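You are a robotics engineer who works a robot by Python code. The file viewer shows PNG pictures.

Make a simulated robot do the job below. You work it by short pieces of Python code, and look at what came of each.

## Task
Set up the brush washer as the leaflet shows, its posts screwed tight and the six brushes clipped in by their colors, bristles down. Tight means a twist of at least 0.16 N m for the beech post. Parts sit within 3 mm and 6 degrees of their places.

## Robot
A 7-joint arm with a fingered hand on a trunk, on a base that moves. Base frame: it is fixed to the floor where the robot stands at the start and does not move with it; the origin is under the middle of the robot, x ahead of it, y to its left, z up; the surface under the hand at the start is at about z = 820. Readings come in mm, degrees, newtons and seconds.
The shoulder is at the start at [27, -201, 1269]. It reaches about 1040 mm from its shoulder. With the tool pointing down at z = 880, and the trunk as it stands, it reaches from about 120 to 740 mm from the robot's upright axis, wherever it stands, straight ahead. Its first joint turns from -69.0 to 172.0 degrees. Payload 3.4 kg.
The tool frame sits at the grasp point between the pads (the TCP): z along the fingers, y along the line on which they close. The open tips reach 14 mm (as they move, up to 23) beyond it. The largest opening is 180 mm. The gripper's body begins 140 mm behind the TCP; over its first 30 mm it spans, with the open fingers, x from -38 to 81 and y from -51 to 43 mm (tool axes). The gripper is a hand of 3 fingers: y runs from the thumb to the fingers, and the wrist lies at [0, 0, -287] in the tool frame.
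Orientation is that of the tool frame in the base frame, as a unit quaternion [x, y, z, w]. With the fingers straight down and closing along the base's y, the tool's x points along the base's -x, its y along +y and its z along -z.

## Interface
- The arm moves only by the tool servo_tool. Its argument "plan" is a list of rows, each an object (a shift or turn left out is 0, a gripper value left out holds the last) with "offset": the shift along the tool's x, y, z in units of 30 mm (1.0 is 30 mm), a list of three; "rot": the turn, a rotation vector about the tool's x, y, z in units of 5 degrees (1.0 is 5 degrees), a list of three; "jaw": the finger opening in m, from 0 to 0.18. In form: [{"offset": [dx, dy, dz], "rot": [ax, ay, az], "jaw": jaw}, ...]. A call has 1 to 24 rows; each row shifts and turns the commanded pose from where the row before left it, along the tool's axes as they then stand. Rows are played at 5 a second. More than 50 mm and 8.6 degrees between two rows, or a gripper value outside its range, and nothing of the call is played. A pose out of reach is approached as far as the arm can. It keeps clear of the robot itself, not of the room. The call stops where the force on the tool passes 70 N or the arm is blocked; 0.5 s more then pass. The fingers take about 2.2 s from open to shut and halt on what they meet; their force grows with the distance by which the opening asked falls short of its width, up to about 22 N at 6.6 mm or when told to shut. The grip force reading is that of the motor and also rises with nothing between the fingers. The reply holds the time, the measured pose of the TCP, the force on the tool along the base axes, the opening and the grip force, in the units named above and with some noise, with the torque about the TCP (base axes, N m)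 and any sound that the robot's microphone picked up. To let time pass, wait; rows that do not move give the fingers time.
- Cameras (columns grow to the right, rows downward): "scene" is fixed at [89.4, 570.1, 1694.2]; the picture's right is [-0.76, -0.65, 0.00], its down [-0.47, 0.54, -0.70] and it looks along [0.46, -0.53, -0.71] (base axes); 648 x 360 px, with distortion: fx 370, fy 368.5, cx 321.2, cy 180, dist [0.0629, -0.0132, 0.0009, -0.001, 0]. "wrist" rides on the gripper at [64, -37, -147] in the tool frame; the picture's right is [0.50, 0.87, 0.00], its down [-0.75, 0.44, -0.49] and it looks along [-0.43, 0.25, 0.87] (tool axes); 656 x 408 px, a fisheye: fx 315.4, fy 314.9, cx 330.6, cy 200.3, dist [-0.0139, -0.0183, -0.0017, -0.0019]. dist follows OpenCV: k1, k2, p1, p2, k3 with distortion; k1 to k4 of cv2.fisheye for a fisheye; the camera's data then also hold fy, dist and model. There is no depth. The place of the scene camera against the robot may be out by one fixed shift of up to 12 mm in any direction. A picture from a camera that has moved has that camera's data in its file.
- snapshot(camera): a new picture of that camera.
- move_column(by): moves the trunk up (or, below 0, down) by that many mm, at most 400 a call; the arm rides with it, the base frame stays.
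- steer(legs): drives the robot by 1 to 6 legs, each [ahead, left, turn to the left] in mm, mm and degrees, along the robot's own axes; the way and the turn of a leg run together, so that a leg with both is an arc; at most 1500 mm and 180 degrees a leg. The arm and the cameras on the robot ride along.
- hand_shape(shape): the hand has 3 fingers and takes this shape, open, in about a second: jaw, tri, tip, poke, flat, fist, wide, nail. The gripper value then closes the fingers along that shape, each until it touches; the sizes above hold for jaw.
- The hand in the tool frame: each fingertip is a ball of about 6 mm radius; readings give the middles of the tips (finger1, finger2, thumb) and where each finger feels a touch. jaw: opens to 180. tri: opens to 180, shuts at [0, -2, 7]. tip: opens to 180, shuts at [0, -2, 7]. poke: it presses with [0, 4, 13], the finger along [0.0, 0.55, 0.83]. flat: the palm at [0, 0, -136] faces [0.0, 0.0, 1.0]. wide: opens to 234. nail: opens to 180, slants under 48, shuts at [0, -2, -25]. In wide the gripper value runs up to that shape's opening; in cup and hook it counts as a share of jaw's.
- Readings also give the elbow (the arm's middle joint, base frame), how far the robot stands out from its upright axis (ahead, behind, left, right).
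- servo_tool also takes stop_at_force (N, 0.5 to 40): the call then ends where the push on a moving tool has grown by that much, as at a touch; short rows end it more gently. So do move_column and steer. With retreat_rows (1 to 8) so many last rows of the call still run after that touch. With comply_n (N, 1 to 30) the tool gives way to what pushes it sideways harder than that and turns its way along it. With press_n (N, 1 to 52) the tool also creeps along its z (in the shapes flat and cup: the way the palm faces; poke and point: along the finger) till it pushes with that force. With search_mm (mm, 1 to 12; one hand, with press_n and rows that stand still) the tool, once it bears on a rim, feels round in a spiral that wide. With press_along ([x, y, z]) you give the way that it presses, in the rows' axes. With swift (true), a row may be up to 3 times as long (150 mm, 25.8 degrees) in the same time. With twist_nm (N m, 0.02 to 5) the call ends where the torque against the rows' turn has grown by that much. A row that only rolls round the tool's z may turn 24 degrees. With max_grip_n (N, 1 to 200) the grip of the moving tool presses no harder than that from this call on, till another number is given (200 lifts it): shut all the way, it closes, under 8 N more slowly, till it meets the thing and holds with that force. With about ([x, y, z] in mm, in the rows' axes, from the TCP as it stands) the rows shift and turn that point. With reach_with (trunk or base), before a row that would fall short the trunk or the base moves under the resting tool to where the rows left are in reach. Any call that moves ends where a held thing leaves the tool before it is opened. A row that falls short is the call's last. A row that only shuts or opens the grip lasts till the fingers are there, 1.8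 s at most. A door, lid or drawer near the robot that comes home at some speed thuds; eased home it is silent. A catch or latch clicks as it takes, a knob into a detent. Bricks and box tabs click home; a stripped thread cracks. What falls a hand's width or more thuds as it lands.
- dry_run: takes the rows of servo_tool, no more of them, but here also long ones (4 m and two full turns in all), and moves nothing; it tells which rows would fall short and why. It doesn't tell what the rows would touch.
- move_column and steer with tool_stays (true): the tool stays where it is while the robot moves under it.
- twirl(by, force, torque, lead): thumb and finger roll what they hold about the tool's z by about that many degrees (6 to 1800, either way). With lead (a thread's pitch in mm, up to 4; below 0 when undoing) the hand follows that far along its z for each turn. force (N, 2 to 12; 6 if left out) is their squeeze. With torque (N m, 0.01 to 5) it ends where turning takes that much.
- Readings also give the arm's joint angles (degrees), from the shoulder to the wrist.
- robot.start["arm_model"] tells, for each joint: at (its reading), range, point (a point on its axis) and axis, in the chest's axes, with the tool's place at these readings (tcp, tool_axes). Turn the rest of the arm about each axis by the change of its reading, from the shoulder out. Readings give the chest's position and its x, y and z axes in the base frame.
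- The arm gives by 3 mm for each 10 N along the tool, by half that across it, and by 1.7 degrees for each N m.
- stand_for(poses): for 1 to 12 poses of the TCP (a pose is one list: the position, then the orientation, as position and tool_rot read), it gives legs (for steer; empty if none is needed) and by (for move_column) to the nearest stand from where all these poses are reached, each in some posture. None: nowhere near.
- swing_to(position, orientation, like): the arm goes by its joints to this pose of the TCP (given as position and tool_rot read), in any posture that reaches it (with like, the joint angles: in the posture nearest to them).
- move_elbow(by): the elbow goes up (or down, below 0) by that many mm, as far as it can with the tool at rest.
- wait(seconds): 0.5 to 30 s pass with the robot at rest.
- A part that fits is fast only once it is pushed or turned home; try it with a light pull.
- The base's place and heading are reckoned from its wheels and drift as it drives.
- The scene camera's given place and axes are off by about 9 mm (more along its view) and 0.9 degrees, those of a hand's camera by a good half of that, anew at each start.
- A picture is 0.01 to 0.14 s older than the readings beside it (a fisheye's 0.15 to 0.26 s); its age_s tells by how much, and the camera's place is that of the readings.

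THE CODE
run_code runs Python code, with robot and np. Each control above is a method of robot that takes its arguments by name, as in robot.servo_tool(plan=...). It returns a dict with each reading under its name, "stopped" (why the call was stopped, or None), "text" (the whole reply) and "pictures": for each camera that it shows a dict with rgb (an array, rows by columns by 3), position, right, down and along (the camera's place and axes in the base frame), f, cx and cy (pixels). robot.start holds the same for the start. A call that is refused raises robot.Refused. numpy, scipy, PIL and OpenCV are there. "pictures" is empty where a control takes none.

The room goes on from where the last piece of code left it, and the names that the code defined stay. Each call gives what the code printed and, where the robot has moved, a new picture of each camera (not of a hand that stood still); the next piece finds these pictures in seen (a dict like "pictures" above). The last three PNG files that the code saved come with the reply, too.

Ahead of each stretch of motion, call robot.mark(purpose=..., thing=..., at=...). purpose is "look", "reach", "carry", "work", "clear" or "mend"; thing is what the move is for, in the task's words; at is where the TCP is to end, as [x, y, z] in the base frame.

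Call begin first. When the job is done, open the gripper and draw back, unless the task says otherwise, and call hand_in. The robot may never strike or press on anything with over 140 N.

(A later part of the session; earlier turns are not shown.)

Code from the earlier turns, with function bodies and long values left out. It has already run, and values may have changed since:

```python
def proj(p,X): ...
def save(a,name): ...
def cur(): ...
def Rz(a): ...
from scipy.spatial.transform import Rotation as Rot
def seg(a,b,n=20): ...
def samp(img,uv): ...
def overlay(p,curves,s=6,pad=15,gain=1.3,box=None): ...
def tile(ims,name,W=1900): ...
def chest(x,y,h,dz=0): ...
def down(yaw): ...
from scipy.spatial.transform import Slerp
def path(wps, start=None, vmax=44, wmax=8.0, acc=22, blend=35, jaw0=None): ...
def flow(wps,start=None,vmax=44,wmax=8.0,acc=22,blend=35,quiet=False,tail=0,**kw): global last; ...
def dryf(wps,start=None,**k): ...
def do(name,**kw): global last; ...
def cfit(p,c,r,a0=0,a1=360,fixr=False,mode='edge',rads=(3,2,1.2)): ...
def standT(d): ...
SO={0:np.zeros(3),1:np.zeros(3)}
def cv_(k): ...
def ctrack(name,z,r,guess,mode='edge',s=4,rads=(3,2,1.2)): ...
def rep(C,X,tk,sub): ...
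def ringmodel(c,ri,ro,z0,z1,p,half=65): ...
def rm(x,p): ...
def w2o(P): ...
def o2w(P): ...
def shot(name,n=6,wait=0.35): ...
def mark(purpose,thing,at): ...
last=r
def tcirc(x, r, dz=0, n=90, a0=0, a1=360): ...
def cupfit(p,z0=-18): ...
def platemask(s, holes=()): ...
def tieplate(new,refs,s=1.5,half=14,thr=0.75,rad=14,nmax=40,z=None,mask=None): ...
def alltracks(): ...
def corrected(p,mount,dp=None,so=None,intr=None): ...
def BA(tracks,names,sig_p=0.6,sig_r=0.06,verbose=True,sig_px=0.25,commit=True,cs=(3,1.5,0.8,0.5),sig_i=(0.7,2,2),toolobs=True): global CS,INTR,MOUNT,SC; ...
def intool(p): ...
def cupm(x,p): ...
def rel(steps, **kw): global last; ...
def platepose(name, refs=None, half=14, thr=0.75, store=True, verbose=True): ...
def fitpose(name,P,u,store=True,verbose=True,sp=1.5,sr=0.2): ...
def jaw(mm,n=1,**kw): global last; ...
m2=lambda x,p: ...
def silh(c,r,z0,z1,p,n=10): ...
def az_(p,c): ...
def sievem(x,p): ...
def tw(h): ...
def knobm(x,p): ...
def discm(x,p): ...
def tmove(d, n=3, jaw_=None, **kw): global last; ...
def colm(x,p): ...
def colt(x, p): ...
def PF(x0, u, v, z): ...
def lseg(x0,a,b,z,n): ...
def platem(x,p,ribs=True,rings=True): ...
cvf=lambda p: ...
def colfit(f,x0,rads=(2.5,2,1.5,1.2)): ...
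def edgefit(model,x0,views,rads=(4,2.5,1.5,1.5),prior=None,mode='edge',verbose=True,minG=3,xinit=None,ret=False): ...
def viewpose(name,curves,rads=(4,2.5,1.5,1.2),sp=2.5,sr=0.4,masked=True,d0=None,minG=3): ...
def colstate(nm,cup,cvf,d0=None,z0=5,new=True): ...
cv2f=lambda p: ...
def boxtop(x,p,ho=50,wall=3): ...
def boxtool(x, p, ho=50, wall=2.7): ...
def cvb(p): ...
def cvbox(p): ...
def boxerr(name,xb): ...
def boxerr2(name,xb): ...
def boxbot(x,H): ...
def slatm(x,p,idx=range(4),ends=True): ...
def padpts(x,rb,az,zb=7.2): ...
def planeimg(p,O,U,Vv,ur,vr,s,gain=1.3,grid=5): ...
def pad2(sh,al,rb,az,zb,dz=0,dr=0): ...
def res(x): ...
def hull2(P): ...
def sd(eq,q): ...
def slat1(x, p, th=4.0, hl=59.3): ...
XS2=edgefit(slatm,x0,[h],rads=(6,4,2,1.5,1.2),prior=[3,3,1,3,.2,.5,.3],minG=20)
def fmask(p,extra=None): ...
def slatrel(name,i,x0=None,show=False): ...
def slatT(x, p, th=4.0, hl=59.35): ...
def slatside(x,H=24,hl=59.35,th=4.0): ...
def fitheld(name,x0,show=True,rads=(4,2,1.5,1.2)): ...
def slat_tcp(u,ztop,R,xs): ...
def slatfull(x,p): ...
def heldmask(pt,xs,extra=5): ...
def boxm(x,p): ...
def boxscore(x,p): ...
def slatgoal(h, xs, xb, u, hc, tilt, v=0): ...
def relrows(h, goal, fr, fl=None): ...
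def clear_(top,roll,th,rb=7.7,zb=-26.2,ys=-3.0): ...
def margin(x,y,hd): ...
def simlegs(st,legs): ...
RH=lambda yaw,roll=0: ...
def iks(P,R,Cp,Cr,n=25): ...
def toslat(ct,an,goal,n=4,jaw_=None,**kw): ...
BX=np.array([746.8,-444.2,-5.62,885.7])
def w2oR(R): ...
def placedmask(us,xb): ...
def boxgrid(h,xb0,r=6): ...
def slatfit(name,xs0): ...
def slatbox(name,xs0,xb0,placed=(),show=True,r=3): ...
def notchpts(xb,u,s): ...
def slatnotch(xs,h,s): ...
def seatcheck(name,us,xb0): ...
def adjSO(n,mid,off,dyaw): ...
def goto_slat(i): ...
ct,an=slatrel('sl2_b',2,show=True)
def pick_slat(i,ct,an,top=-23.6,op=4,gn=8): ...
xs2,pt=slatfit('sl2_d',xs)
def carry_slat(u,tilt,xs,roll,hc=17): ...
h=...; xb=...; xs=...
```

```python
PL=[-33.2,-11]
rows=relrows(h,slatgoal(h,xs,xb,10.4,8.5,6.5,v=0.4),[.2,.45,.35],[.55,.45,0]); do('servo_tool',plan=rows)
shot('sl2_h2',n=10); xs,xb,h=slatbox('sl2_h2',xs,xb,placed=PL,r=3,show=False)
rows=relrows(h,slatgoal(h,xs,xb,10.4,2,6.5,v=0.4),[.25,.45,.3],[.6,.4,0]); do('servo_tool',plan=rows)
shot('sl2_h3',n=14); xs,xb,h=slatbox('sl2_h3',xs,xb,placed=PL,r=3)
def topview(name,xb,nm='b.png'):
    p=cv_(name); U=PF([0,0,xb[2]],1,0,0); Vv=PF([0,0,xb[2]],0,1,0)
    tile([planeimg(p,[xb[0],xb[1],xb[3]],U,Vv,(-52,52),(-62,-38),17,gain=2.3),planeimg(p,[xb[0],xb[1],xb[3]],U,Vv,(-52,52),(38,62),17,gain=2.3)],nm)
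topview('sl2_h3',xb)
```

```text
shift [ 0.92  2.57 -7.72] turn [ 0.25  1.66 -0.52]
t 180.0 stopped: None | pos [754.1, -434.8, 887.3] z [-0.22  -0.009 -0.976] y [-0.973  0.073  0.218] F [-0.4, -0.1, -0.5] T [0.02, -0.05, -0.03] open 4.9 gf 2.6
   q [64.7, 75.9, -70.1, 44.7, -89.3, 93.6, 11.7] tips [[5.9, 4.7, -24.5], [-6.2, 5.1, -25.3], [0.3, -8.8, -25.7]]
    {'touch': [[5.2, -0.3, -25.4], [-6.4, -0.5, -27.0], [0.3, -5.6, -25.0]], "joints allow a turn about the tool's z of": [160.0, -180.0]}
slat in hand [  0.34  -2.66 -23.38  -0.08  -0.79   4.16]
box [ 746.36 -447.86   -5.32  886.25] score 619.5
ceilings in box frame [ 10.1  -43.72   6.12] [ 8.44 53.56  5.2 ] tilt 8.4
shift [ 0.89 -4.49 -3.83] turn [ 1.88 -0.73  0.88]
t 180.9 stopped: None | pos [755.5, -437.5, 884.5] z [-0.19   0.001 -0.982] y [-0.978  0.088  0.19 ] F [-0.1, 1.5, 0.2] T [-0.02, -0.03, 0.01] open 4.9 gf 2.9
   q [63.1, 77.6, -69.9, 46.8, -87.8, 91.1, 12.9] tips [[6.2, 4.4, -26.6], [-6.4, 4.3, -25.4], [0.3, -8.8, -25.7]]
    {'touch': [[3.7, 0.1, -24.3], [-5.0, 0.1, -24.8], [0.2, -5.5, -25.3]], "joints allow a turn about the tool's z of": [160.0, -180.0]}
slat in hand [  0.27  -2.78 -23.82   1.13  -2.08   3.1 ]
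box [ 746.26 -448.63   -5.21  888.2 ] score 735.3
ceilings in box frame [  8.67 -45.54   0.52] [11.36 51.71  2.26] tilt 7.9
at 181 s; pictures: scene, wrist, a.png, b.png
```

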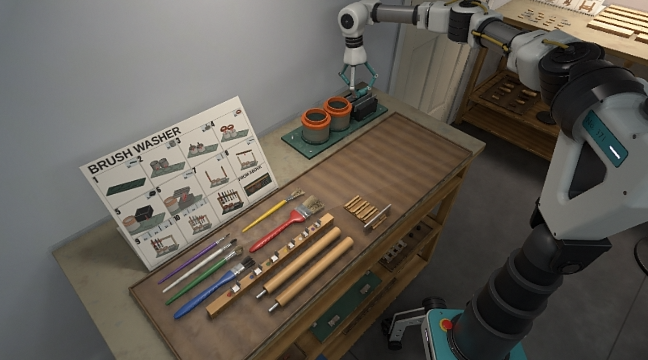

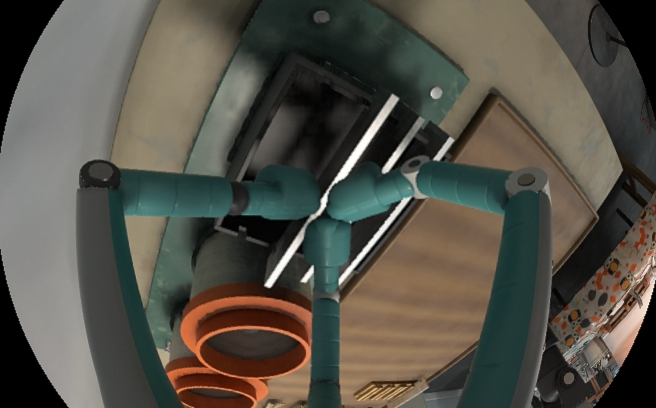

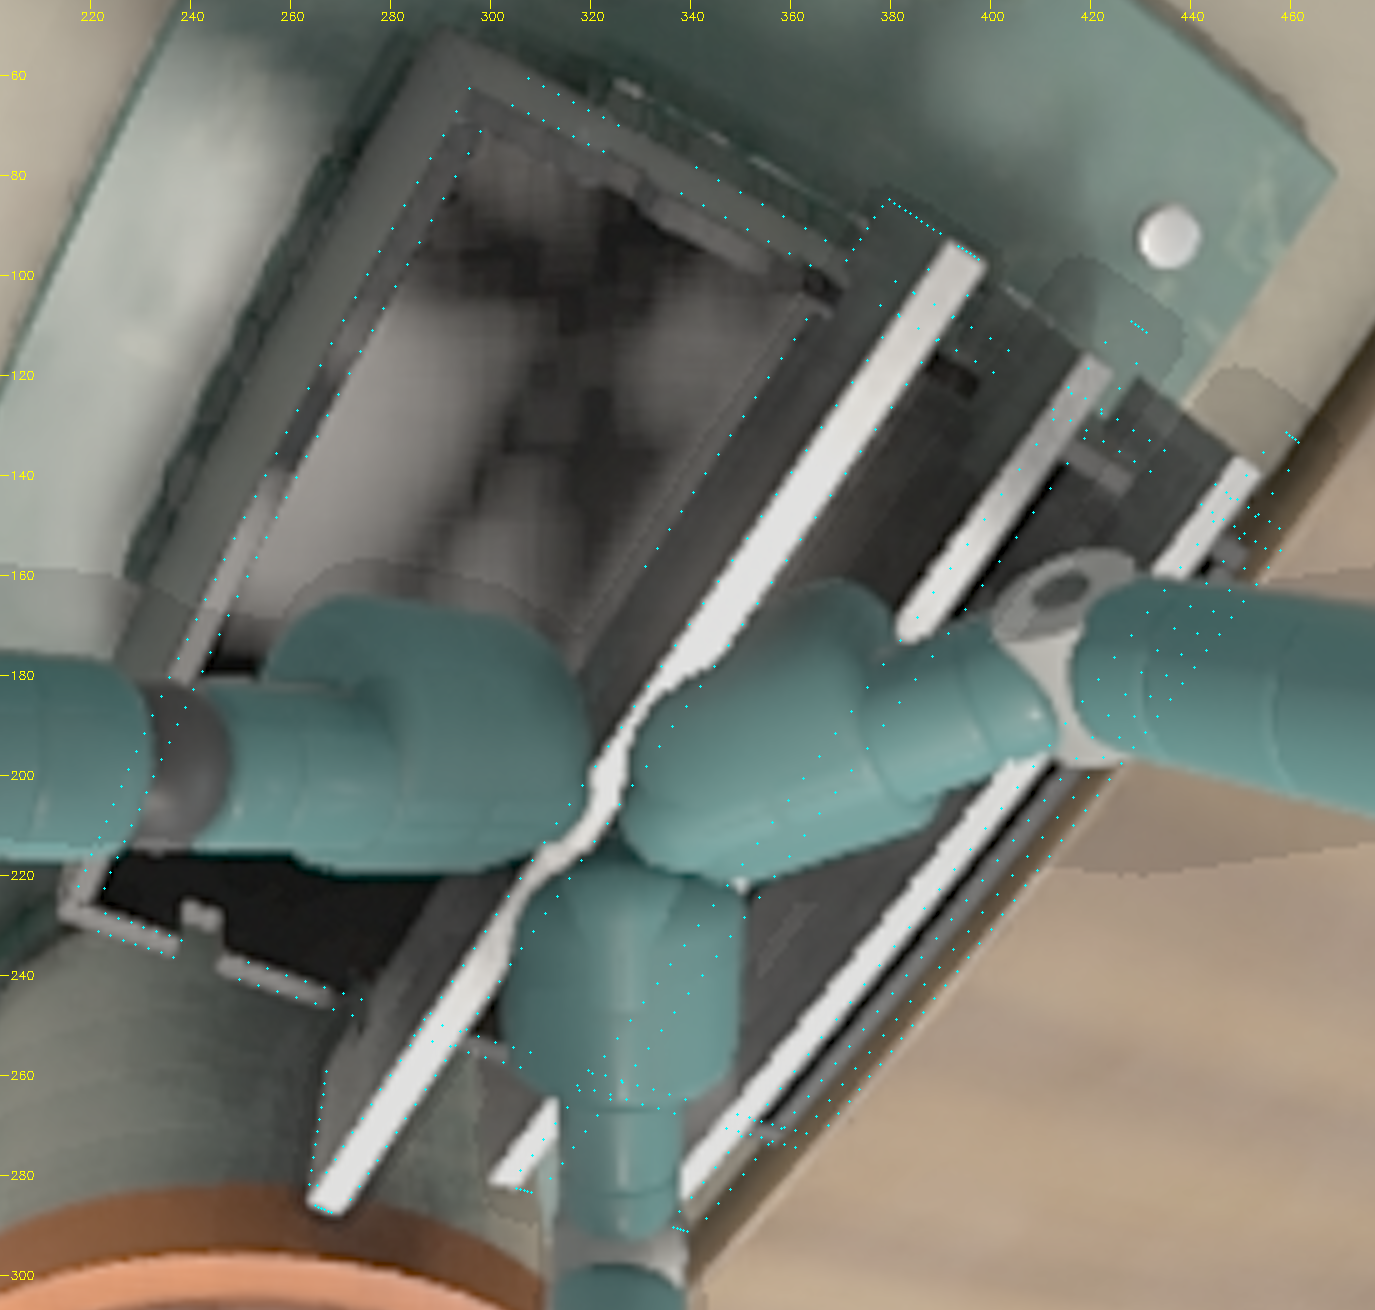

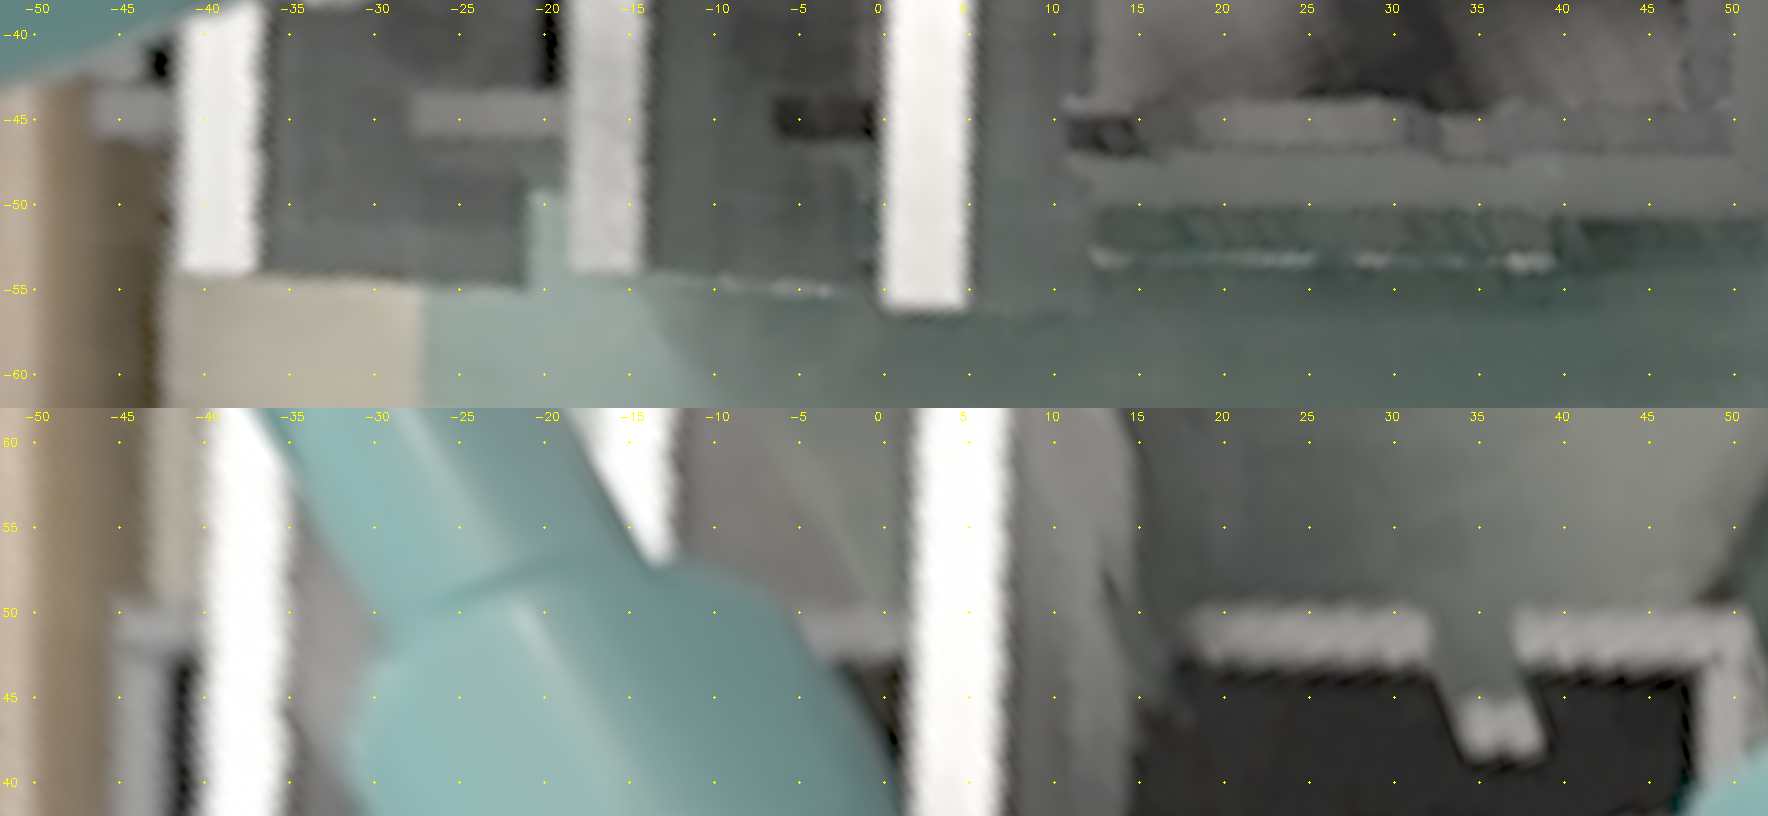

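```python
SEAT={-33.2:0.5,-11.1:0.5}
def boxm2(x,p):
    out=boxm(x,p)
    for u,v in SEAT.items():
        c=PF(x[:3],u,v,0); out+=[q[0] if isinstance(q,tuple) else q for q in slat1([c[0],c[1],x[2],x[3]+10.8],p)]
    return out
def boxfit(name,xb0,xs=None,r=5,verbose=True):
    h=cv_(name); m0=h['mask']
    if xs is not None: m0=m0*heldmask(intool(h),xs)
    h['mask']=m0; img=np.asarray(h['rgb'],np.float32); g=img.mean(2,keepdims=True).repeat(3,2)
    # coarse: brightness inside against outside the seated slats' tops
    I,O=[],[]
    for u,v in SEAT.items():
        vv=np.r_[np.linspace(-58,58,40),[-58.5]*8,[58.5]*8]+v
        I.append(PF([0,0,xb0[2]],u+0*vv+np.tile([-1.3,1.3],28),vv,10.8)); vo=np.r_[np.linspace(-58,58,40),[-60.3]*8,[60.3]*8]+v
        O.append(PF([0,0,xb0[2]],u+np.r_[np.tile([-2.8,2.8],20),np.tile([-1.3,1.3],8)],vo,10.8))
    I=np.vstack(I); O=np.vstack(O); out=[]
    for dz in np.arange(-4,4.1,1):
        for dx in np.arange(-r,r+.1,0.5):
            for dy in np.arange(-r,r+.1,0.5):
                o=np.array([xb0[0]+dx,xb0[1]+dy,xb0[3]+dz]); a=proj(h,I+o); b=proj(h,O+o)
                ok=(samp(m0,a[None])[0]>0.9)&(samp(m0,b[None])[0]>0.9)
                out.append((((samp(g,a[None])[0,:,0]-samp(g,b[None])[0,:,0])*ok).sum(),dx,dy,dz))
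    out.sort(reverse=True); best=None; seen_=set()
    for o in out[:40]:
        if o[3] in seen_: continue
        seen_.add(o[3]); x0=np.array(xb0)+[o[1],o[2],0,o[3]]
        hh=dict(h); pm=placedmask(list(SEAT),x0)(h)
        def model(x,p):
            cs=boxm2(x,p); nb=len(boxm(x,p)); return [c[k] for c,k in zip(cs,keep) if k.sum()>2]
        cs=boxm2(x0,h); nb=len(boxm(x0,h))
        keep=[(samp(pm,proj(h,c)[None])[0]>0.9) if i<nb else np.ones(len(c),bool) for i,c in enumerate(cs)]
        x=edgefit(model,[x0[0],x0[1],BX[2],x0[3]],[hh],rads=(1.5,1.2,1),prior=[3,3,.5,3],minG=4,verbose=False)
        tot=0
        for cv in model(x,h):
            uv=proj(h,cv); t=np.gradient(uv,axis=0); t/=np.linalg.norm(t,axis=1)[:,None]; nn=np.stack([-t[:,1],t[:,0]],1)
            gg=np.linalg.norm(samp(img,(uv+0.6*nn)[None])-samp(img,(uv-0.6*nn)[None]),axis=2)[0]; tot+=(np.sqrt(gg)*(samp(m0,uv[None])[0]>0.9)).mean()*len(cv)/sum(k.sum() for k in keep)
        if best is None or tot>best[0]: best=(tot,x)
    if verbose: print('box',best[1].round(2),round(best[0],2))
    return best[1],h
def slatbox(name,xs0,xb0=None,show=True,r=5):
    xs,pt=slatfit(name,xs0); xb,h=boxfit(name,BX+[-1,-1,0,0] if xb0 is None else xb0,xs,r)
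    t,R=h['T']; Rm=Rot.from_euler('zyx',xs[3:6],degrees=True).as_matrix(); Rbx=Rz(xb[2]); c=np.array([xb[0],xb[1],xb[3]])
    E=[Rbx.T@(t+R@(xs[:3]+Rm@np.array([s*48.65,0,17.3]))-c) for s in (1,-1)]
    up=Rbx.T@R@Rm@np.array([0,0,-1.])
    print('ceilings in box frame',E[0].round(2),E[1].round(2),'tilt',np.degrees(np.arctan2(up[0],up[2])).round(1))
    if show: save(overlay(h,boxm2(xb,h)+[q@R.T+t for q in slatfull(xs,pt)],s=5,gain=1.8),'a.png')
    return xs,xb,h
_=slatbox('sl2_h',np.array([0.5,-2.6,-24.53,1.05,-1.69,6.29]),show=False)
_=slatbox('sl2_h2',np.array([0.34,-2.66,-23.38,-0.08,-0.79,4.16]),show=False)
xs,xb,h=slatbox('sl2_h3',xs); topview('sl2_h3',xb)
```

```text
slat in hand [  0.52  -2.64 -24.65   1.    -1.6    6.23]
box [ 745.31 -445.42   -5.8   887.05] 3.91
ceilings in box frame [  9.37 -51.04  14.71] [10.24 46.22 17.1 ] tilt 6.8
slat in hand [  0.33  -2.62 -23.23  -0.05  -0.87   4.21]
box [ 746.   -444.96   -5.74  882.82] 4.36
ceilings in box frame [ 10.96 -46.47   9.33] [ 8.67 50.8   8.55] tilt 8.3
slat in hand [  0.26  -2.79 -23.85   1.13  -2.07   3.11]
box [ 746.17 -444.25   -6.08  883.26] 4.62
ceilings in box frame [  9.93 -49.74   5.5 ] [11.15 47.54  7.22] tilt 7.9
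at 181 s; pictures: a.png, b.png
```

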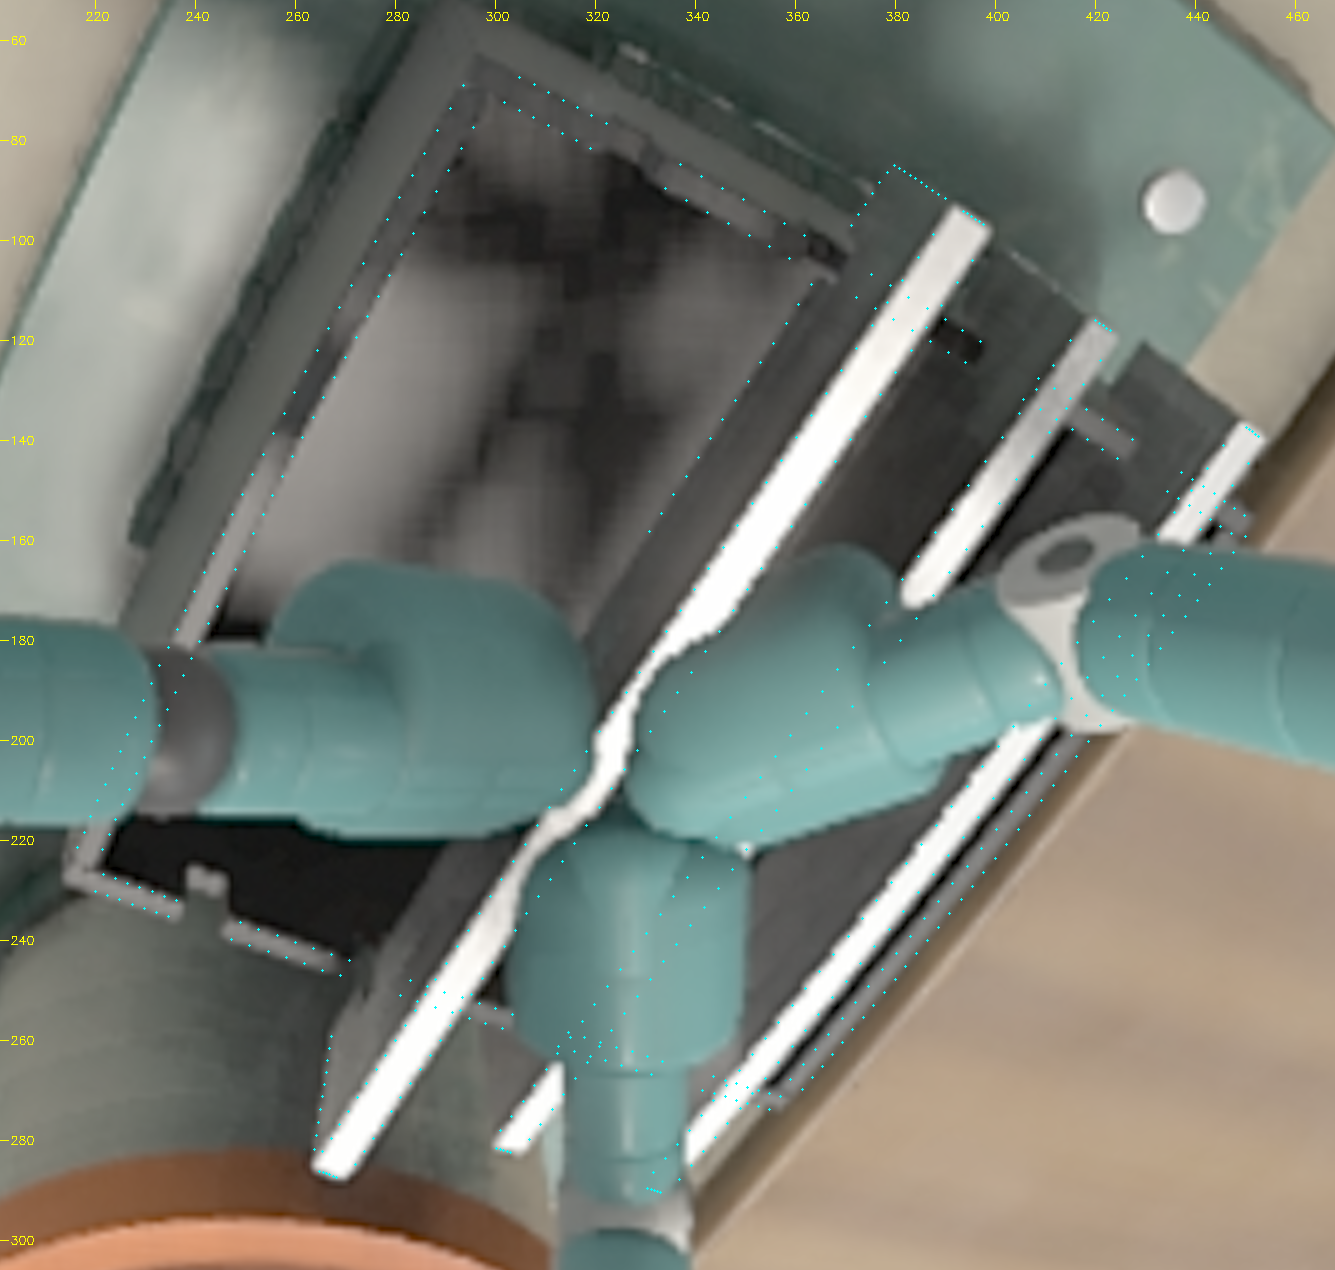

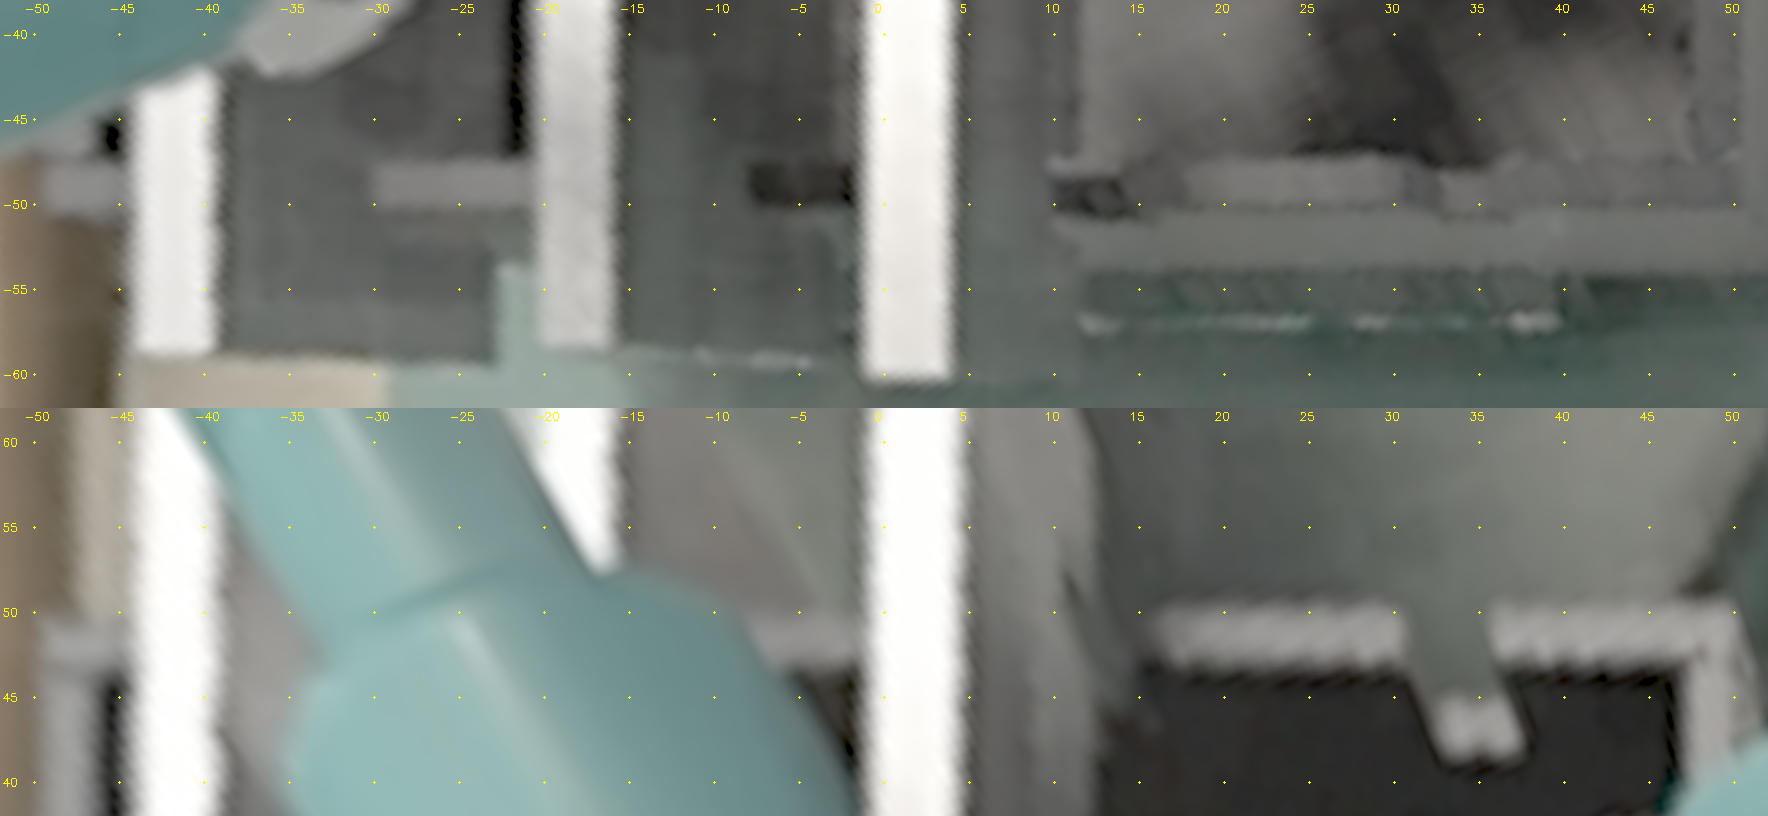

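```python
xs_=xs.copy(); xs_[3]=0.85
rows=relrows(h,slatgoal(h,xs_,xb,10.4,1.5,7.9,v=0.4),[.0,.5,.5],[.7,.3,0]); do('servo_tool',plan=rows)
shot('sl2_h4',n=14); xs,xb,h=slatbox('sl2_h4',xs); topview('sl2_h4',xb)
```

```text
shift [ 0.01  1.36 -4.85] turn [ 0.01  1.11 -0.23]
t 182.1 stopped: None | pos [756.0, -438.3, 878.9] z [-0.193 -0.013 -0.981] y [-0.978  0.085  0.192] F [0.0, -0.2, 0.0] T [0.0, 0.01, 0.0] open 5.0 gf 3.1
   q [63.0, 76.8, -70.1, 46.5, -88.5, 90.9, 12.8] tips [[6.2, 4.4, -26.6], [-6.4, 4.3, -25.4], [0.3, -8.8, -25.7]]
    {'touch': [[3.1, 0.3, -23.7], [-3.9, -0.8, -25.2], [-0.4, -5.0, -25.3]], "joints allow a turn about the tool's z of": [160.0, -180.0]}
slat in hand [  0.5   -2.99 -24.39   0.82  -3.01   2.9 ]
box [ 744.65 -444.47   -5.94  885.6 ] 4.76
ceilings in box frame [ 11.4  -47.97  -1.6 ] [11.73 49.3   0.5 ] tilt 8.1
at 182 s; pictures: scene, wrist, a.png, b.png
```

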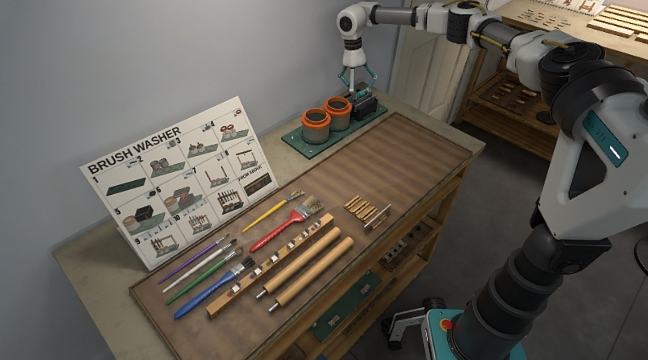

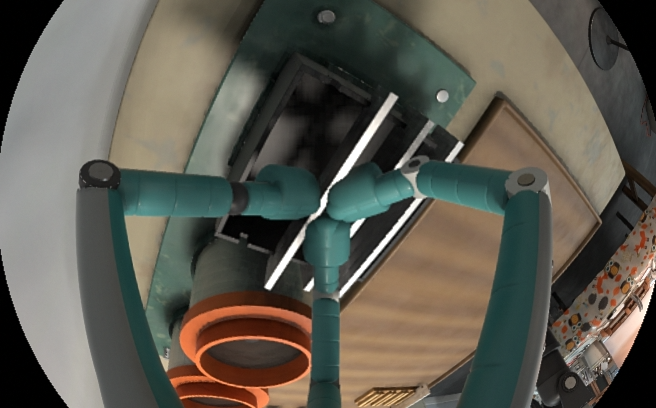

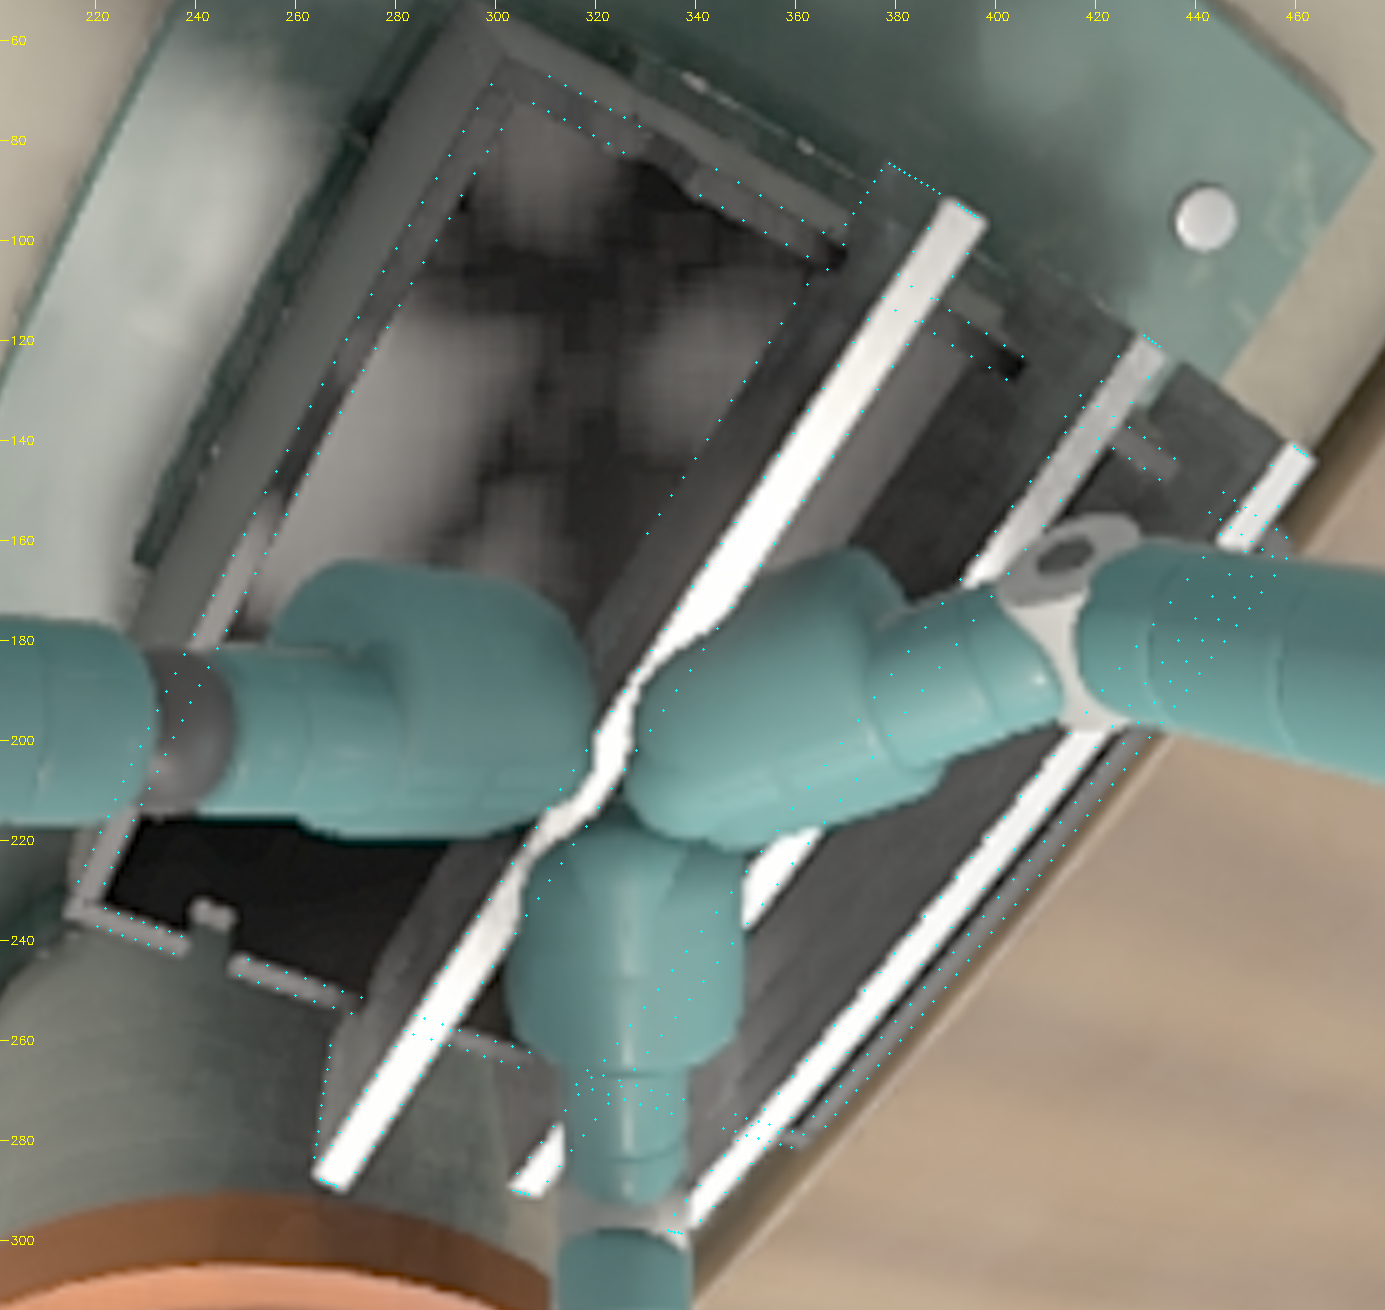

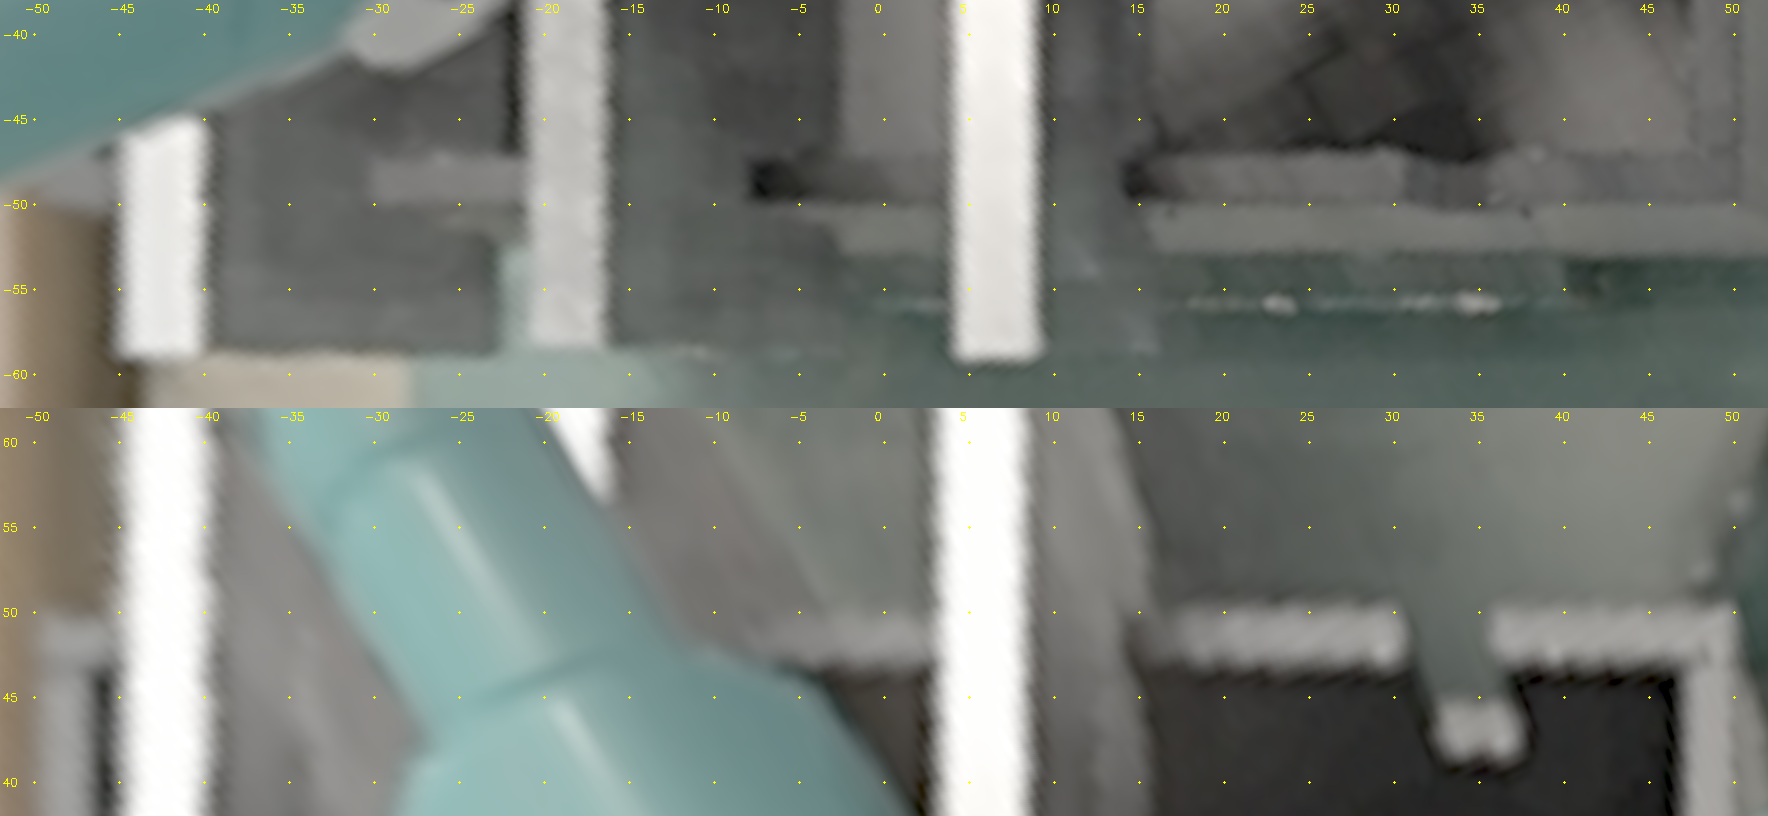

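```python
def sweep(h,xb,dus,n_still=2,pn=1.5):
    t,R=h['T']; u_t=R.T@PF([0,0,xb[2]],1,0,0); dn=R.T@np.array([0,0,-1.])
    rows=[{'offset':(u_t*d/30).tolist()} for d in dus]+[{}]*n_still
    return do('servo_tool',plan=rows,press_n=pn,press_along=dn.tolist())
sweep(h,xb,[-0.3,-0.3,-0.25,-0.2,-0.15],3)
shot('sl2_s',n=14); xs,xb,h=slatbox('sl2_s',xs); topview('sl2_s',xb)
```

```text
t 184.4 stopped: None | pos [754.2, -437.0, 875.0] z [-0.193 -0.01  -0.981] y [-0.978  0.082  0.192] F [-0.1, 0.8, -0.5] T [0.03, 0.02, 0.01] open 4.8 gf 2.0
   q [62.4, 76.9, -70.2, 46.8, -88.2, 90.3, 13.0] tips [[6.2, 4.4, -26.6], [-6.5, 3.9, -25.5], [0.3, -8.8, -25.7]]
    {'mean force': [0.35, 0.04, -0.26], 'touch': [[5.5, 0.1, -25.2], [-5.1, -0.3, -24.8], [0.1, -5.7, -25.4]], "joints allow a turn about the tool's z of": [160.0, -180.0]}
slat in hand [  0.23  -2.48 -22.93   1.13  -1.12   4.83]
box [ 746.54 -445.09   -5.82  884.99] 4.92
ceilings in box frame [  9.92 -47.63  -5.28] [10.31 49.67 -6.13] tilt 6.2
at 184 s; pictures: scene, wrist, a.png, b.png
```

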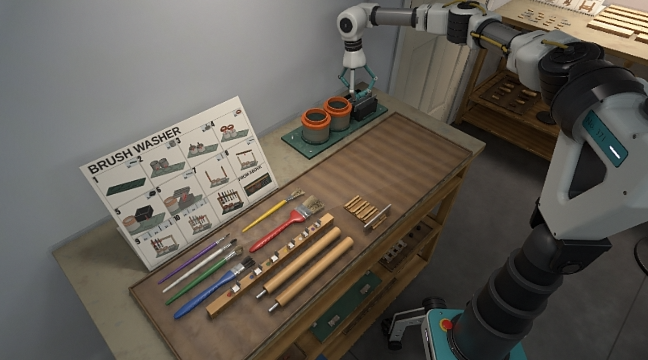

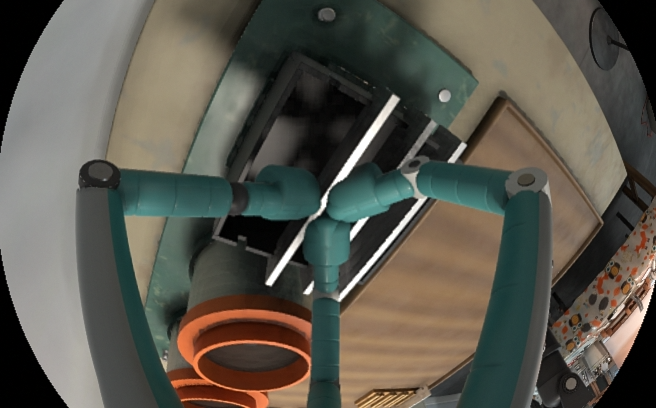

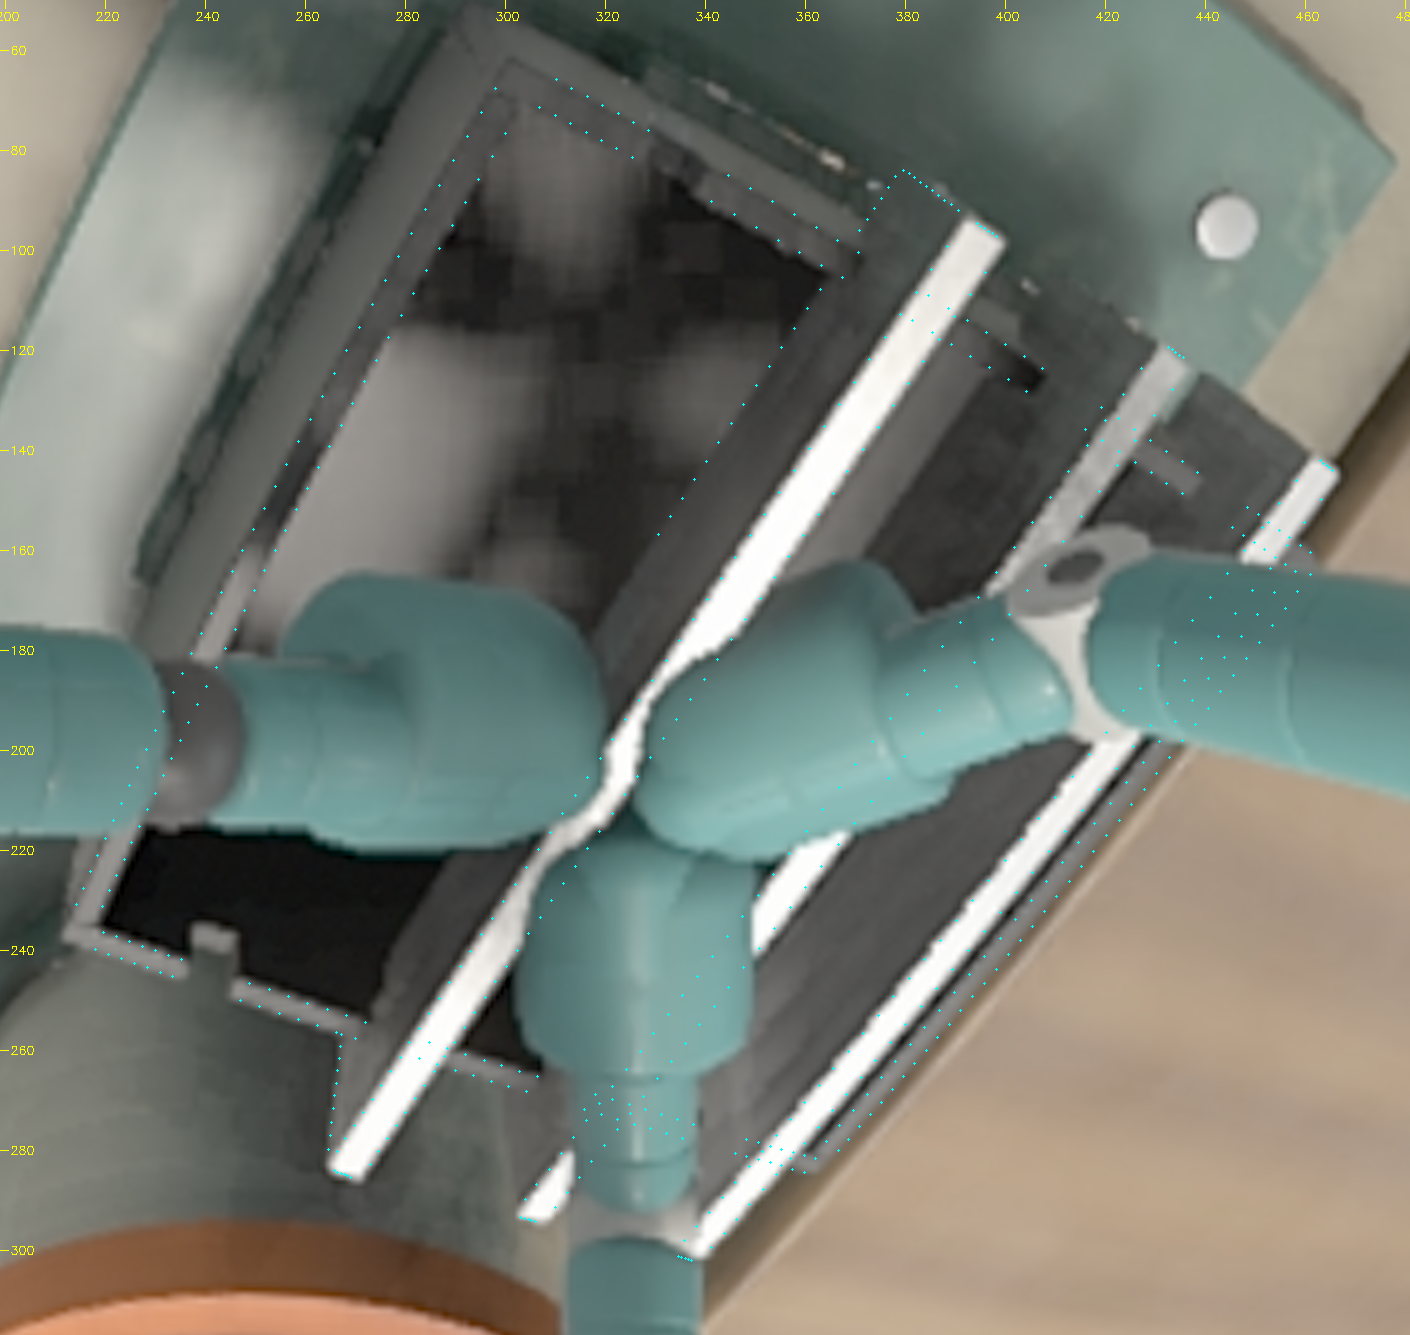

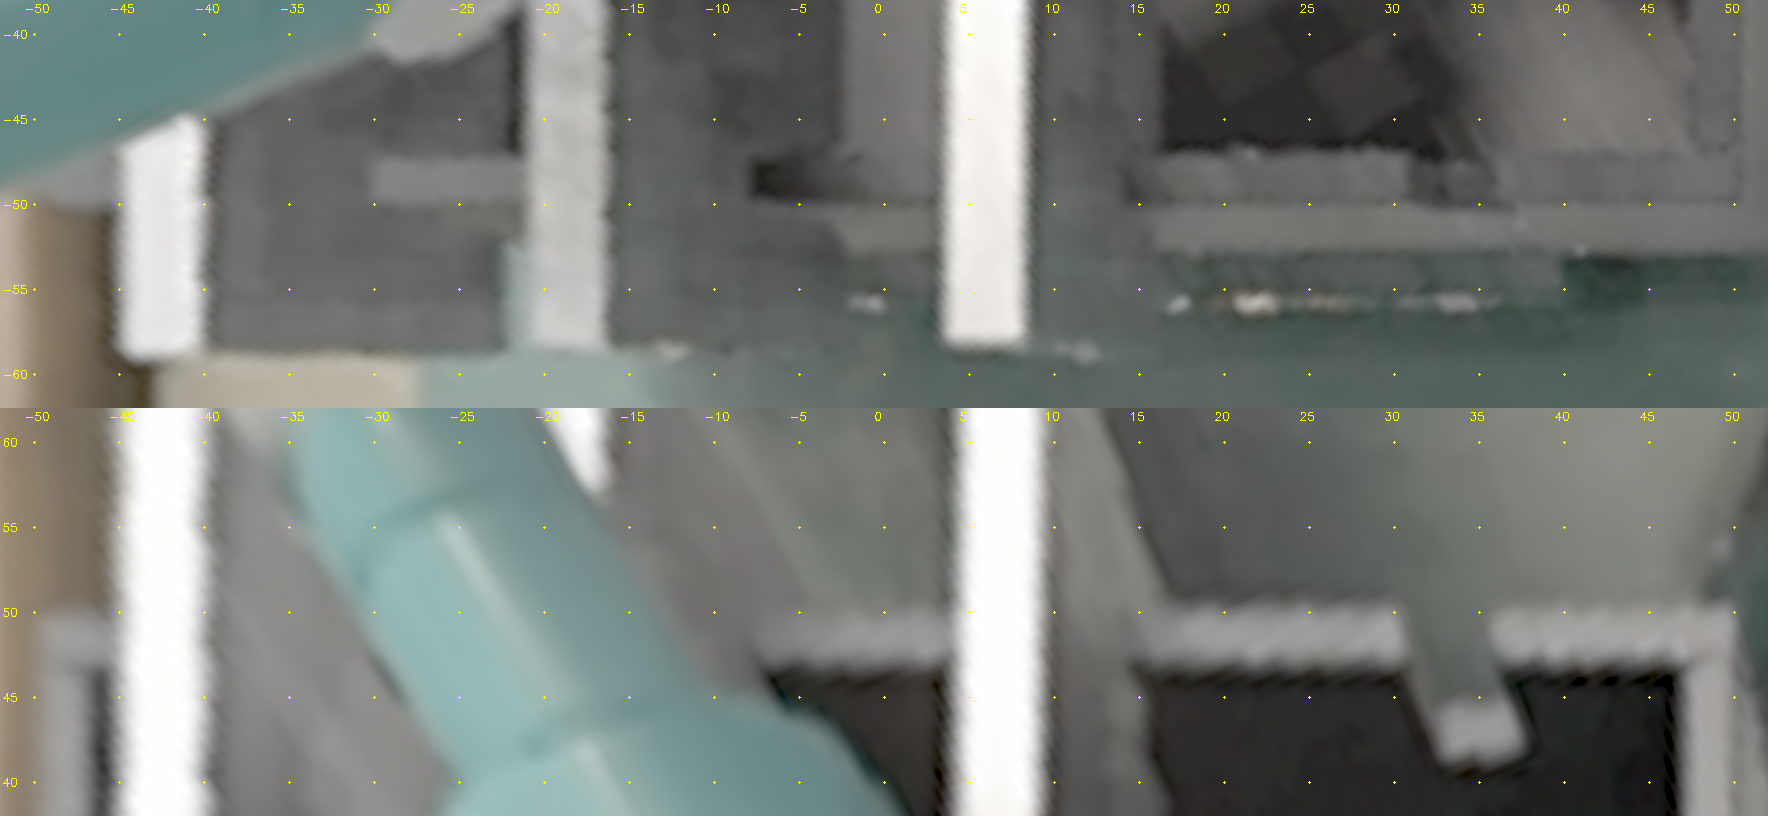

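```python
mark('clear','slat',cur()[0]+[0,0,25])
rel([(0,0,0,15),(0,0,4),(1,0,10),(1,0,10)])
shot('sl2_r',n=10); SEAT[10.9]=0.6
xb,h=boxfit('sl2_r',BX+[-1,-1,0,0]); save(overlay(h,boxm2(xb,h),s=5,gain=1.6),'a.png')
for top in (-24,-25):
    for roll in (3,5):
        print(top,roll,[(th,)+tuple(float(v) for v in clear_(top,roll,th,rb=7.4,zb=-25.8,ys=-2.7)[:2]) for th in (0,2,4,6)])
```

```text
t 186.6 stopped: None | pos [755.1, -437.9, 899.4] z [-0.193 -0.01  -0.981] y [-0.978  0.082  0.192] F [0.0, -0.1, 0.0] T [0.03, 0.01, -0.01] open 14.8 gf 0.0
   q [65.0, 77.6, -69.4, 47.6, -89.8, 93.2, 13.5] tips [[10.5, 6.5, -24.8], [-12.4, 7.3, -24.8], [-0.3, -14.1, -24.5]]
    {"joints allow a turn about the tool's z of": [160.0, -180.0]}
box [ 746.9  -445.18   -5.82  887.49] 5.33
-24 3 [(0, 7.25, 5.0), (2, 6.0, 5.5), (4, 4.75, 6.0), (6, 3.25, 6.5)]
-24 5 [(0, 6.75, 5.25), (2, 5.5, 5.75), (4, 4.25, 6.25), (6, 2.75, 6.75)]
-25 3 [(0, 8.25, 5.75), (2, 7.0, 6.25), (4, 5.75, 6.75), (6, 4.5, 7.25)]
-25 5 [(0, 8.0, 6.25), (2, 6.75, 6.75), (4, 5.5, 7.25), (6, 4.0, 7.75)]
at 187 s; pictures: scene, wrist, a.png
```

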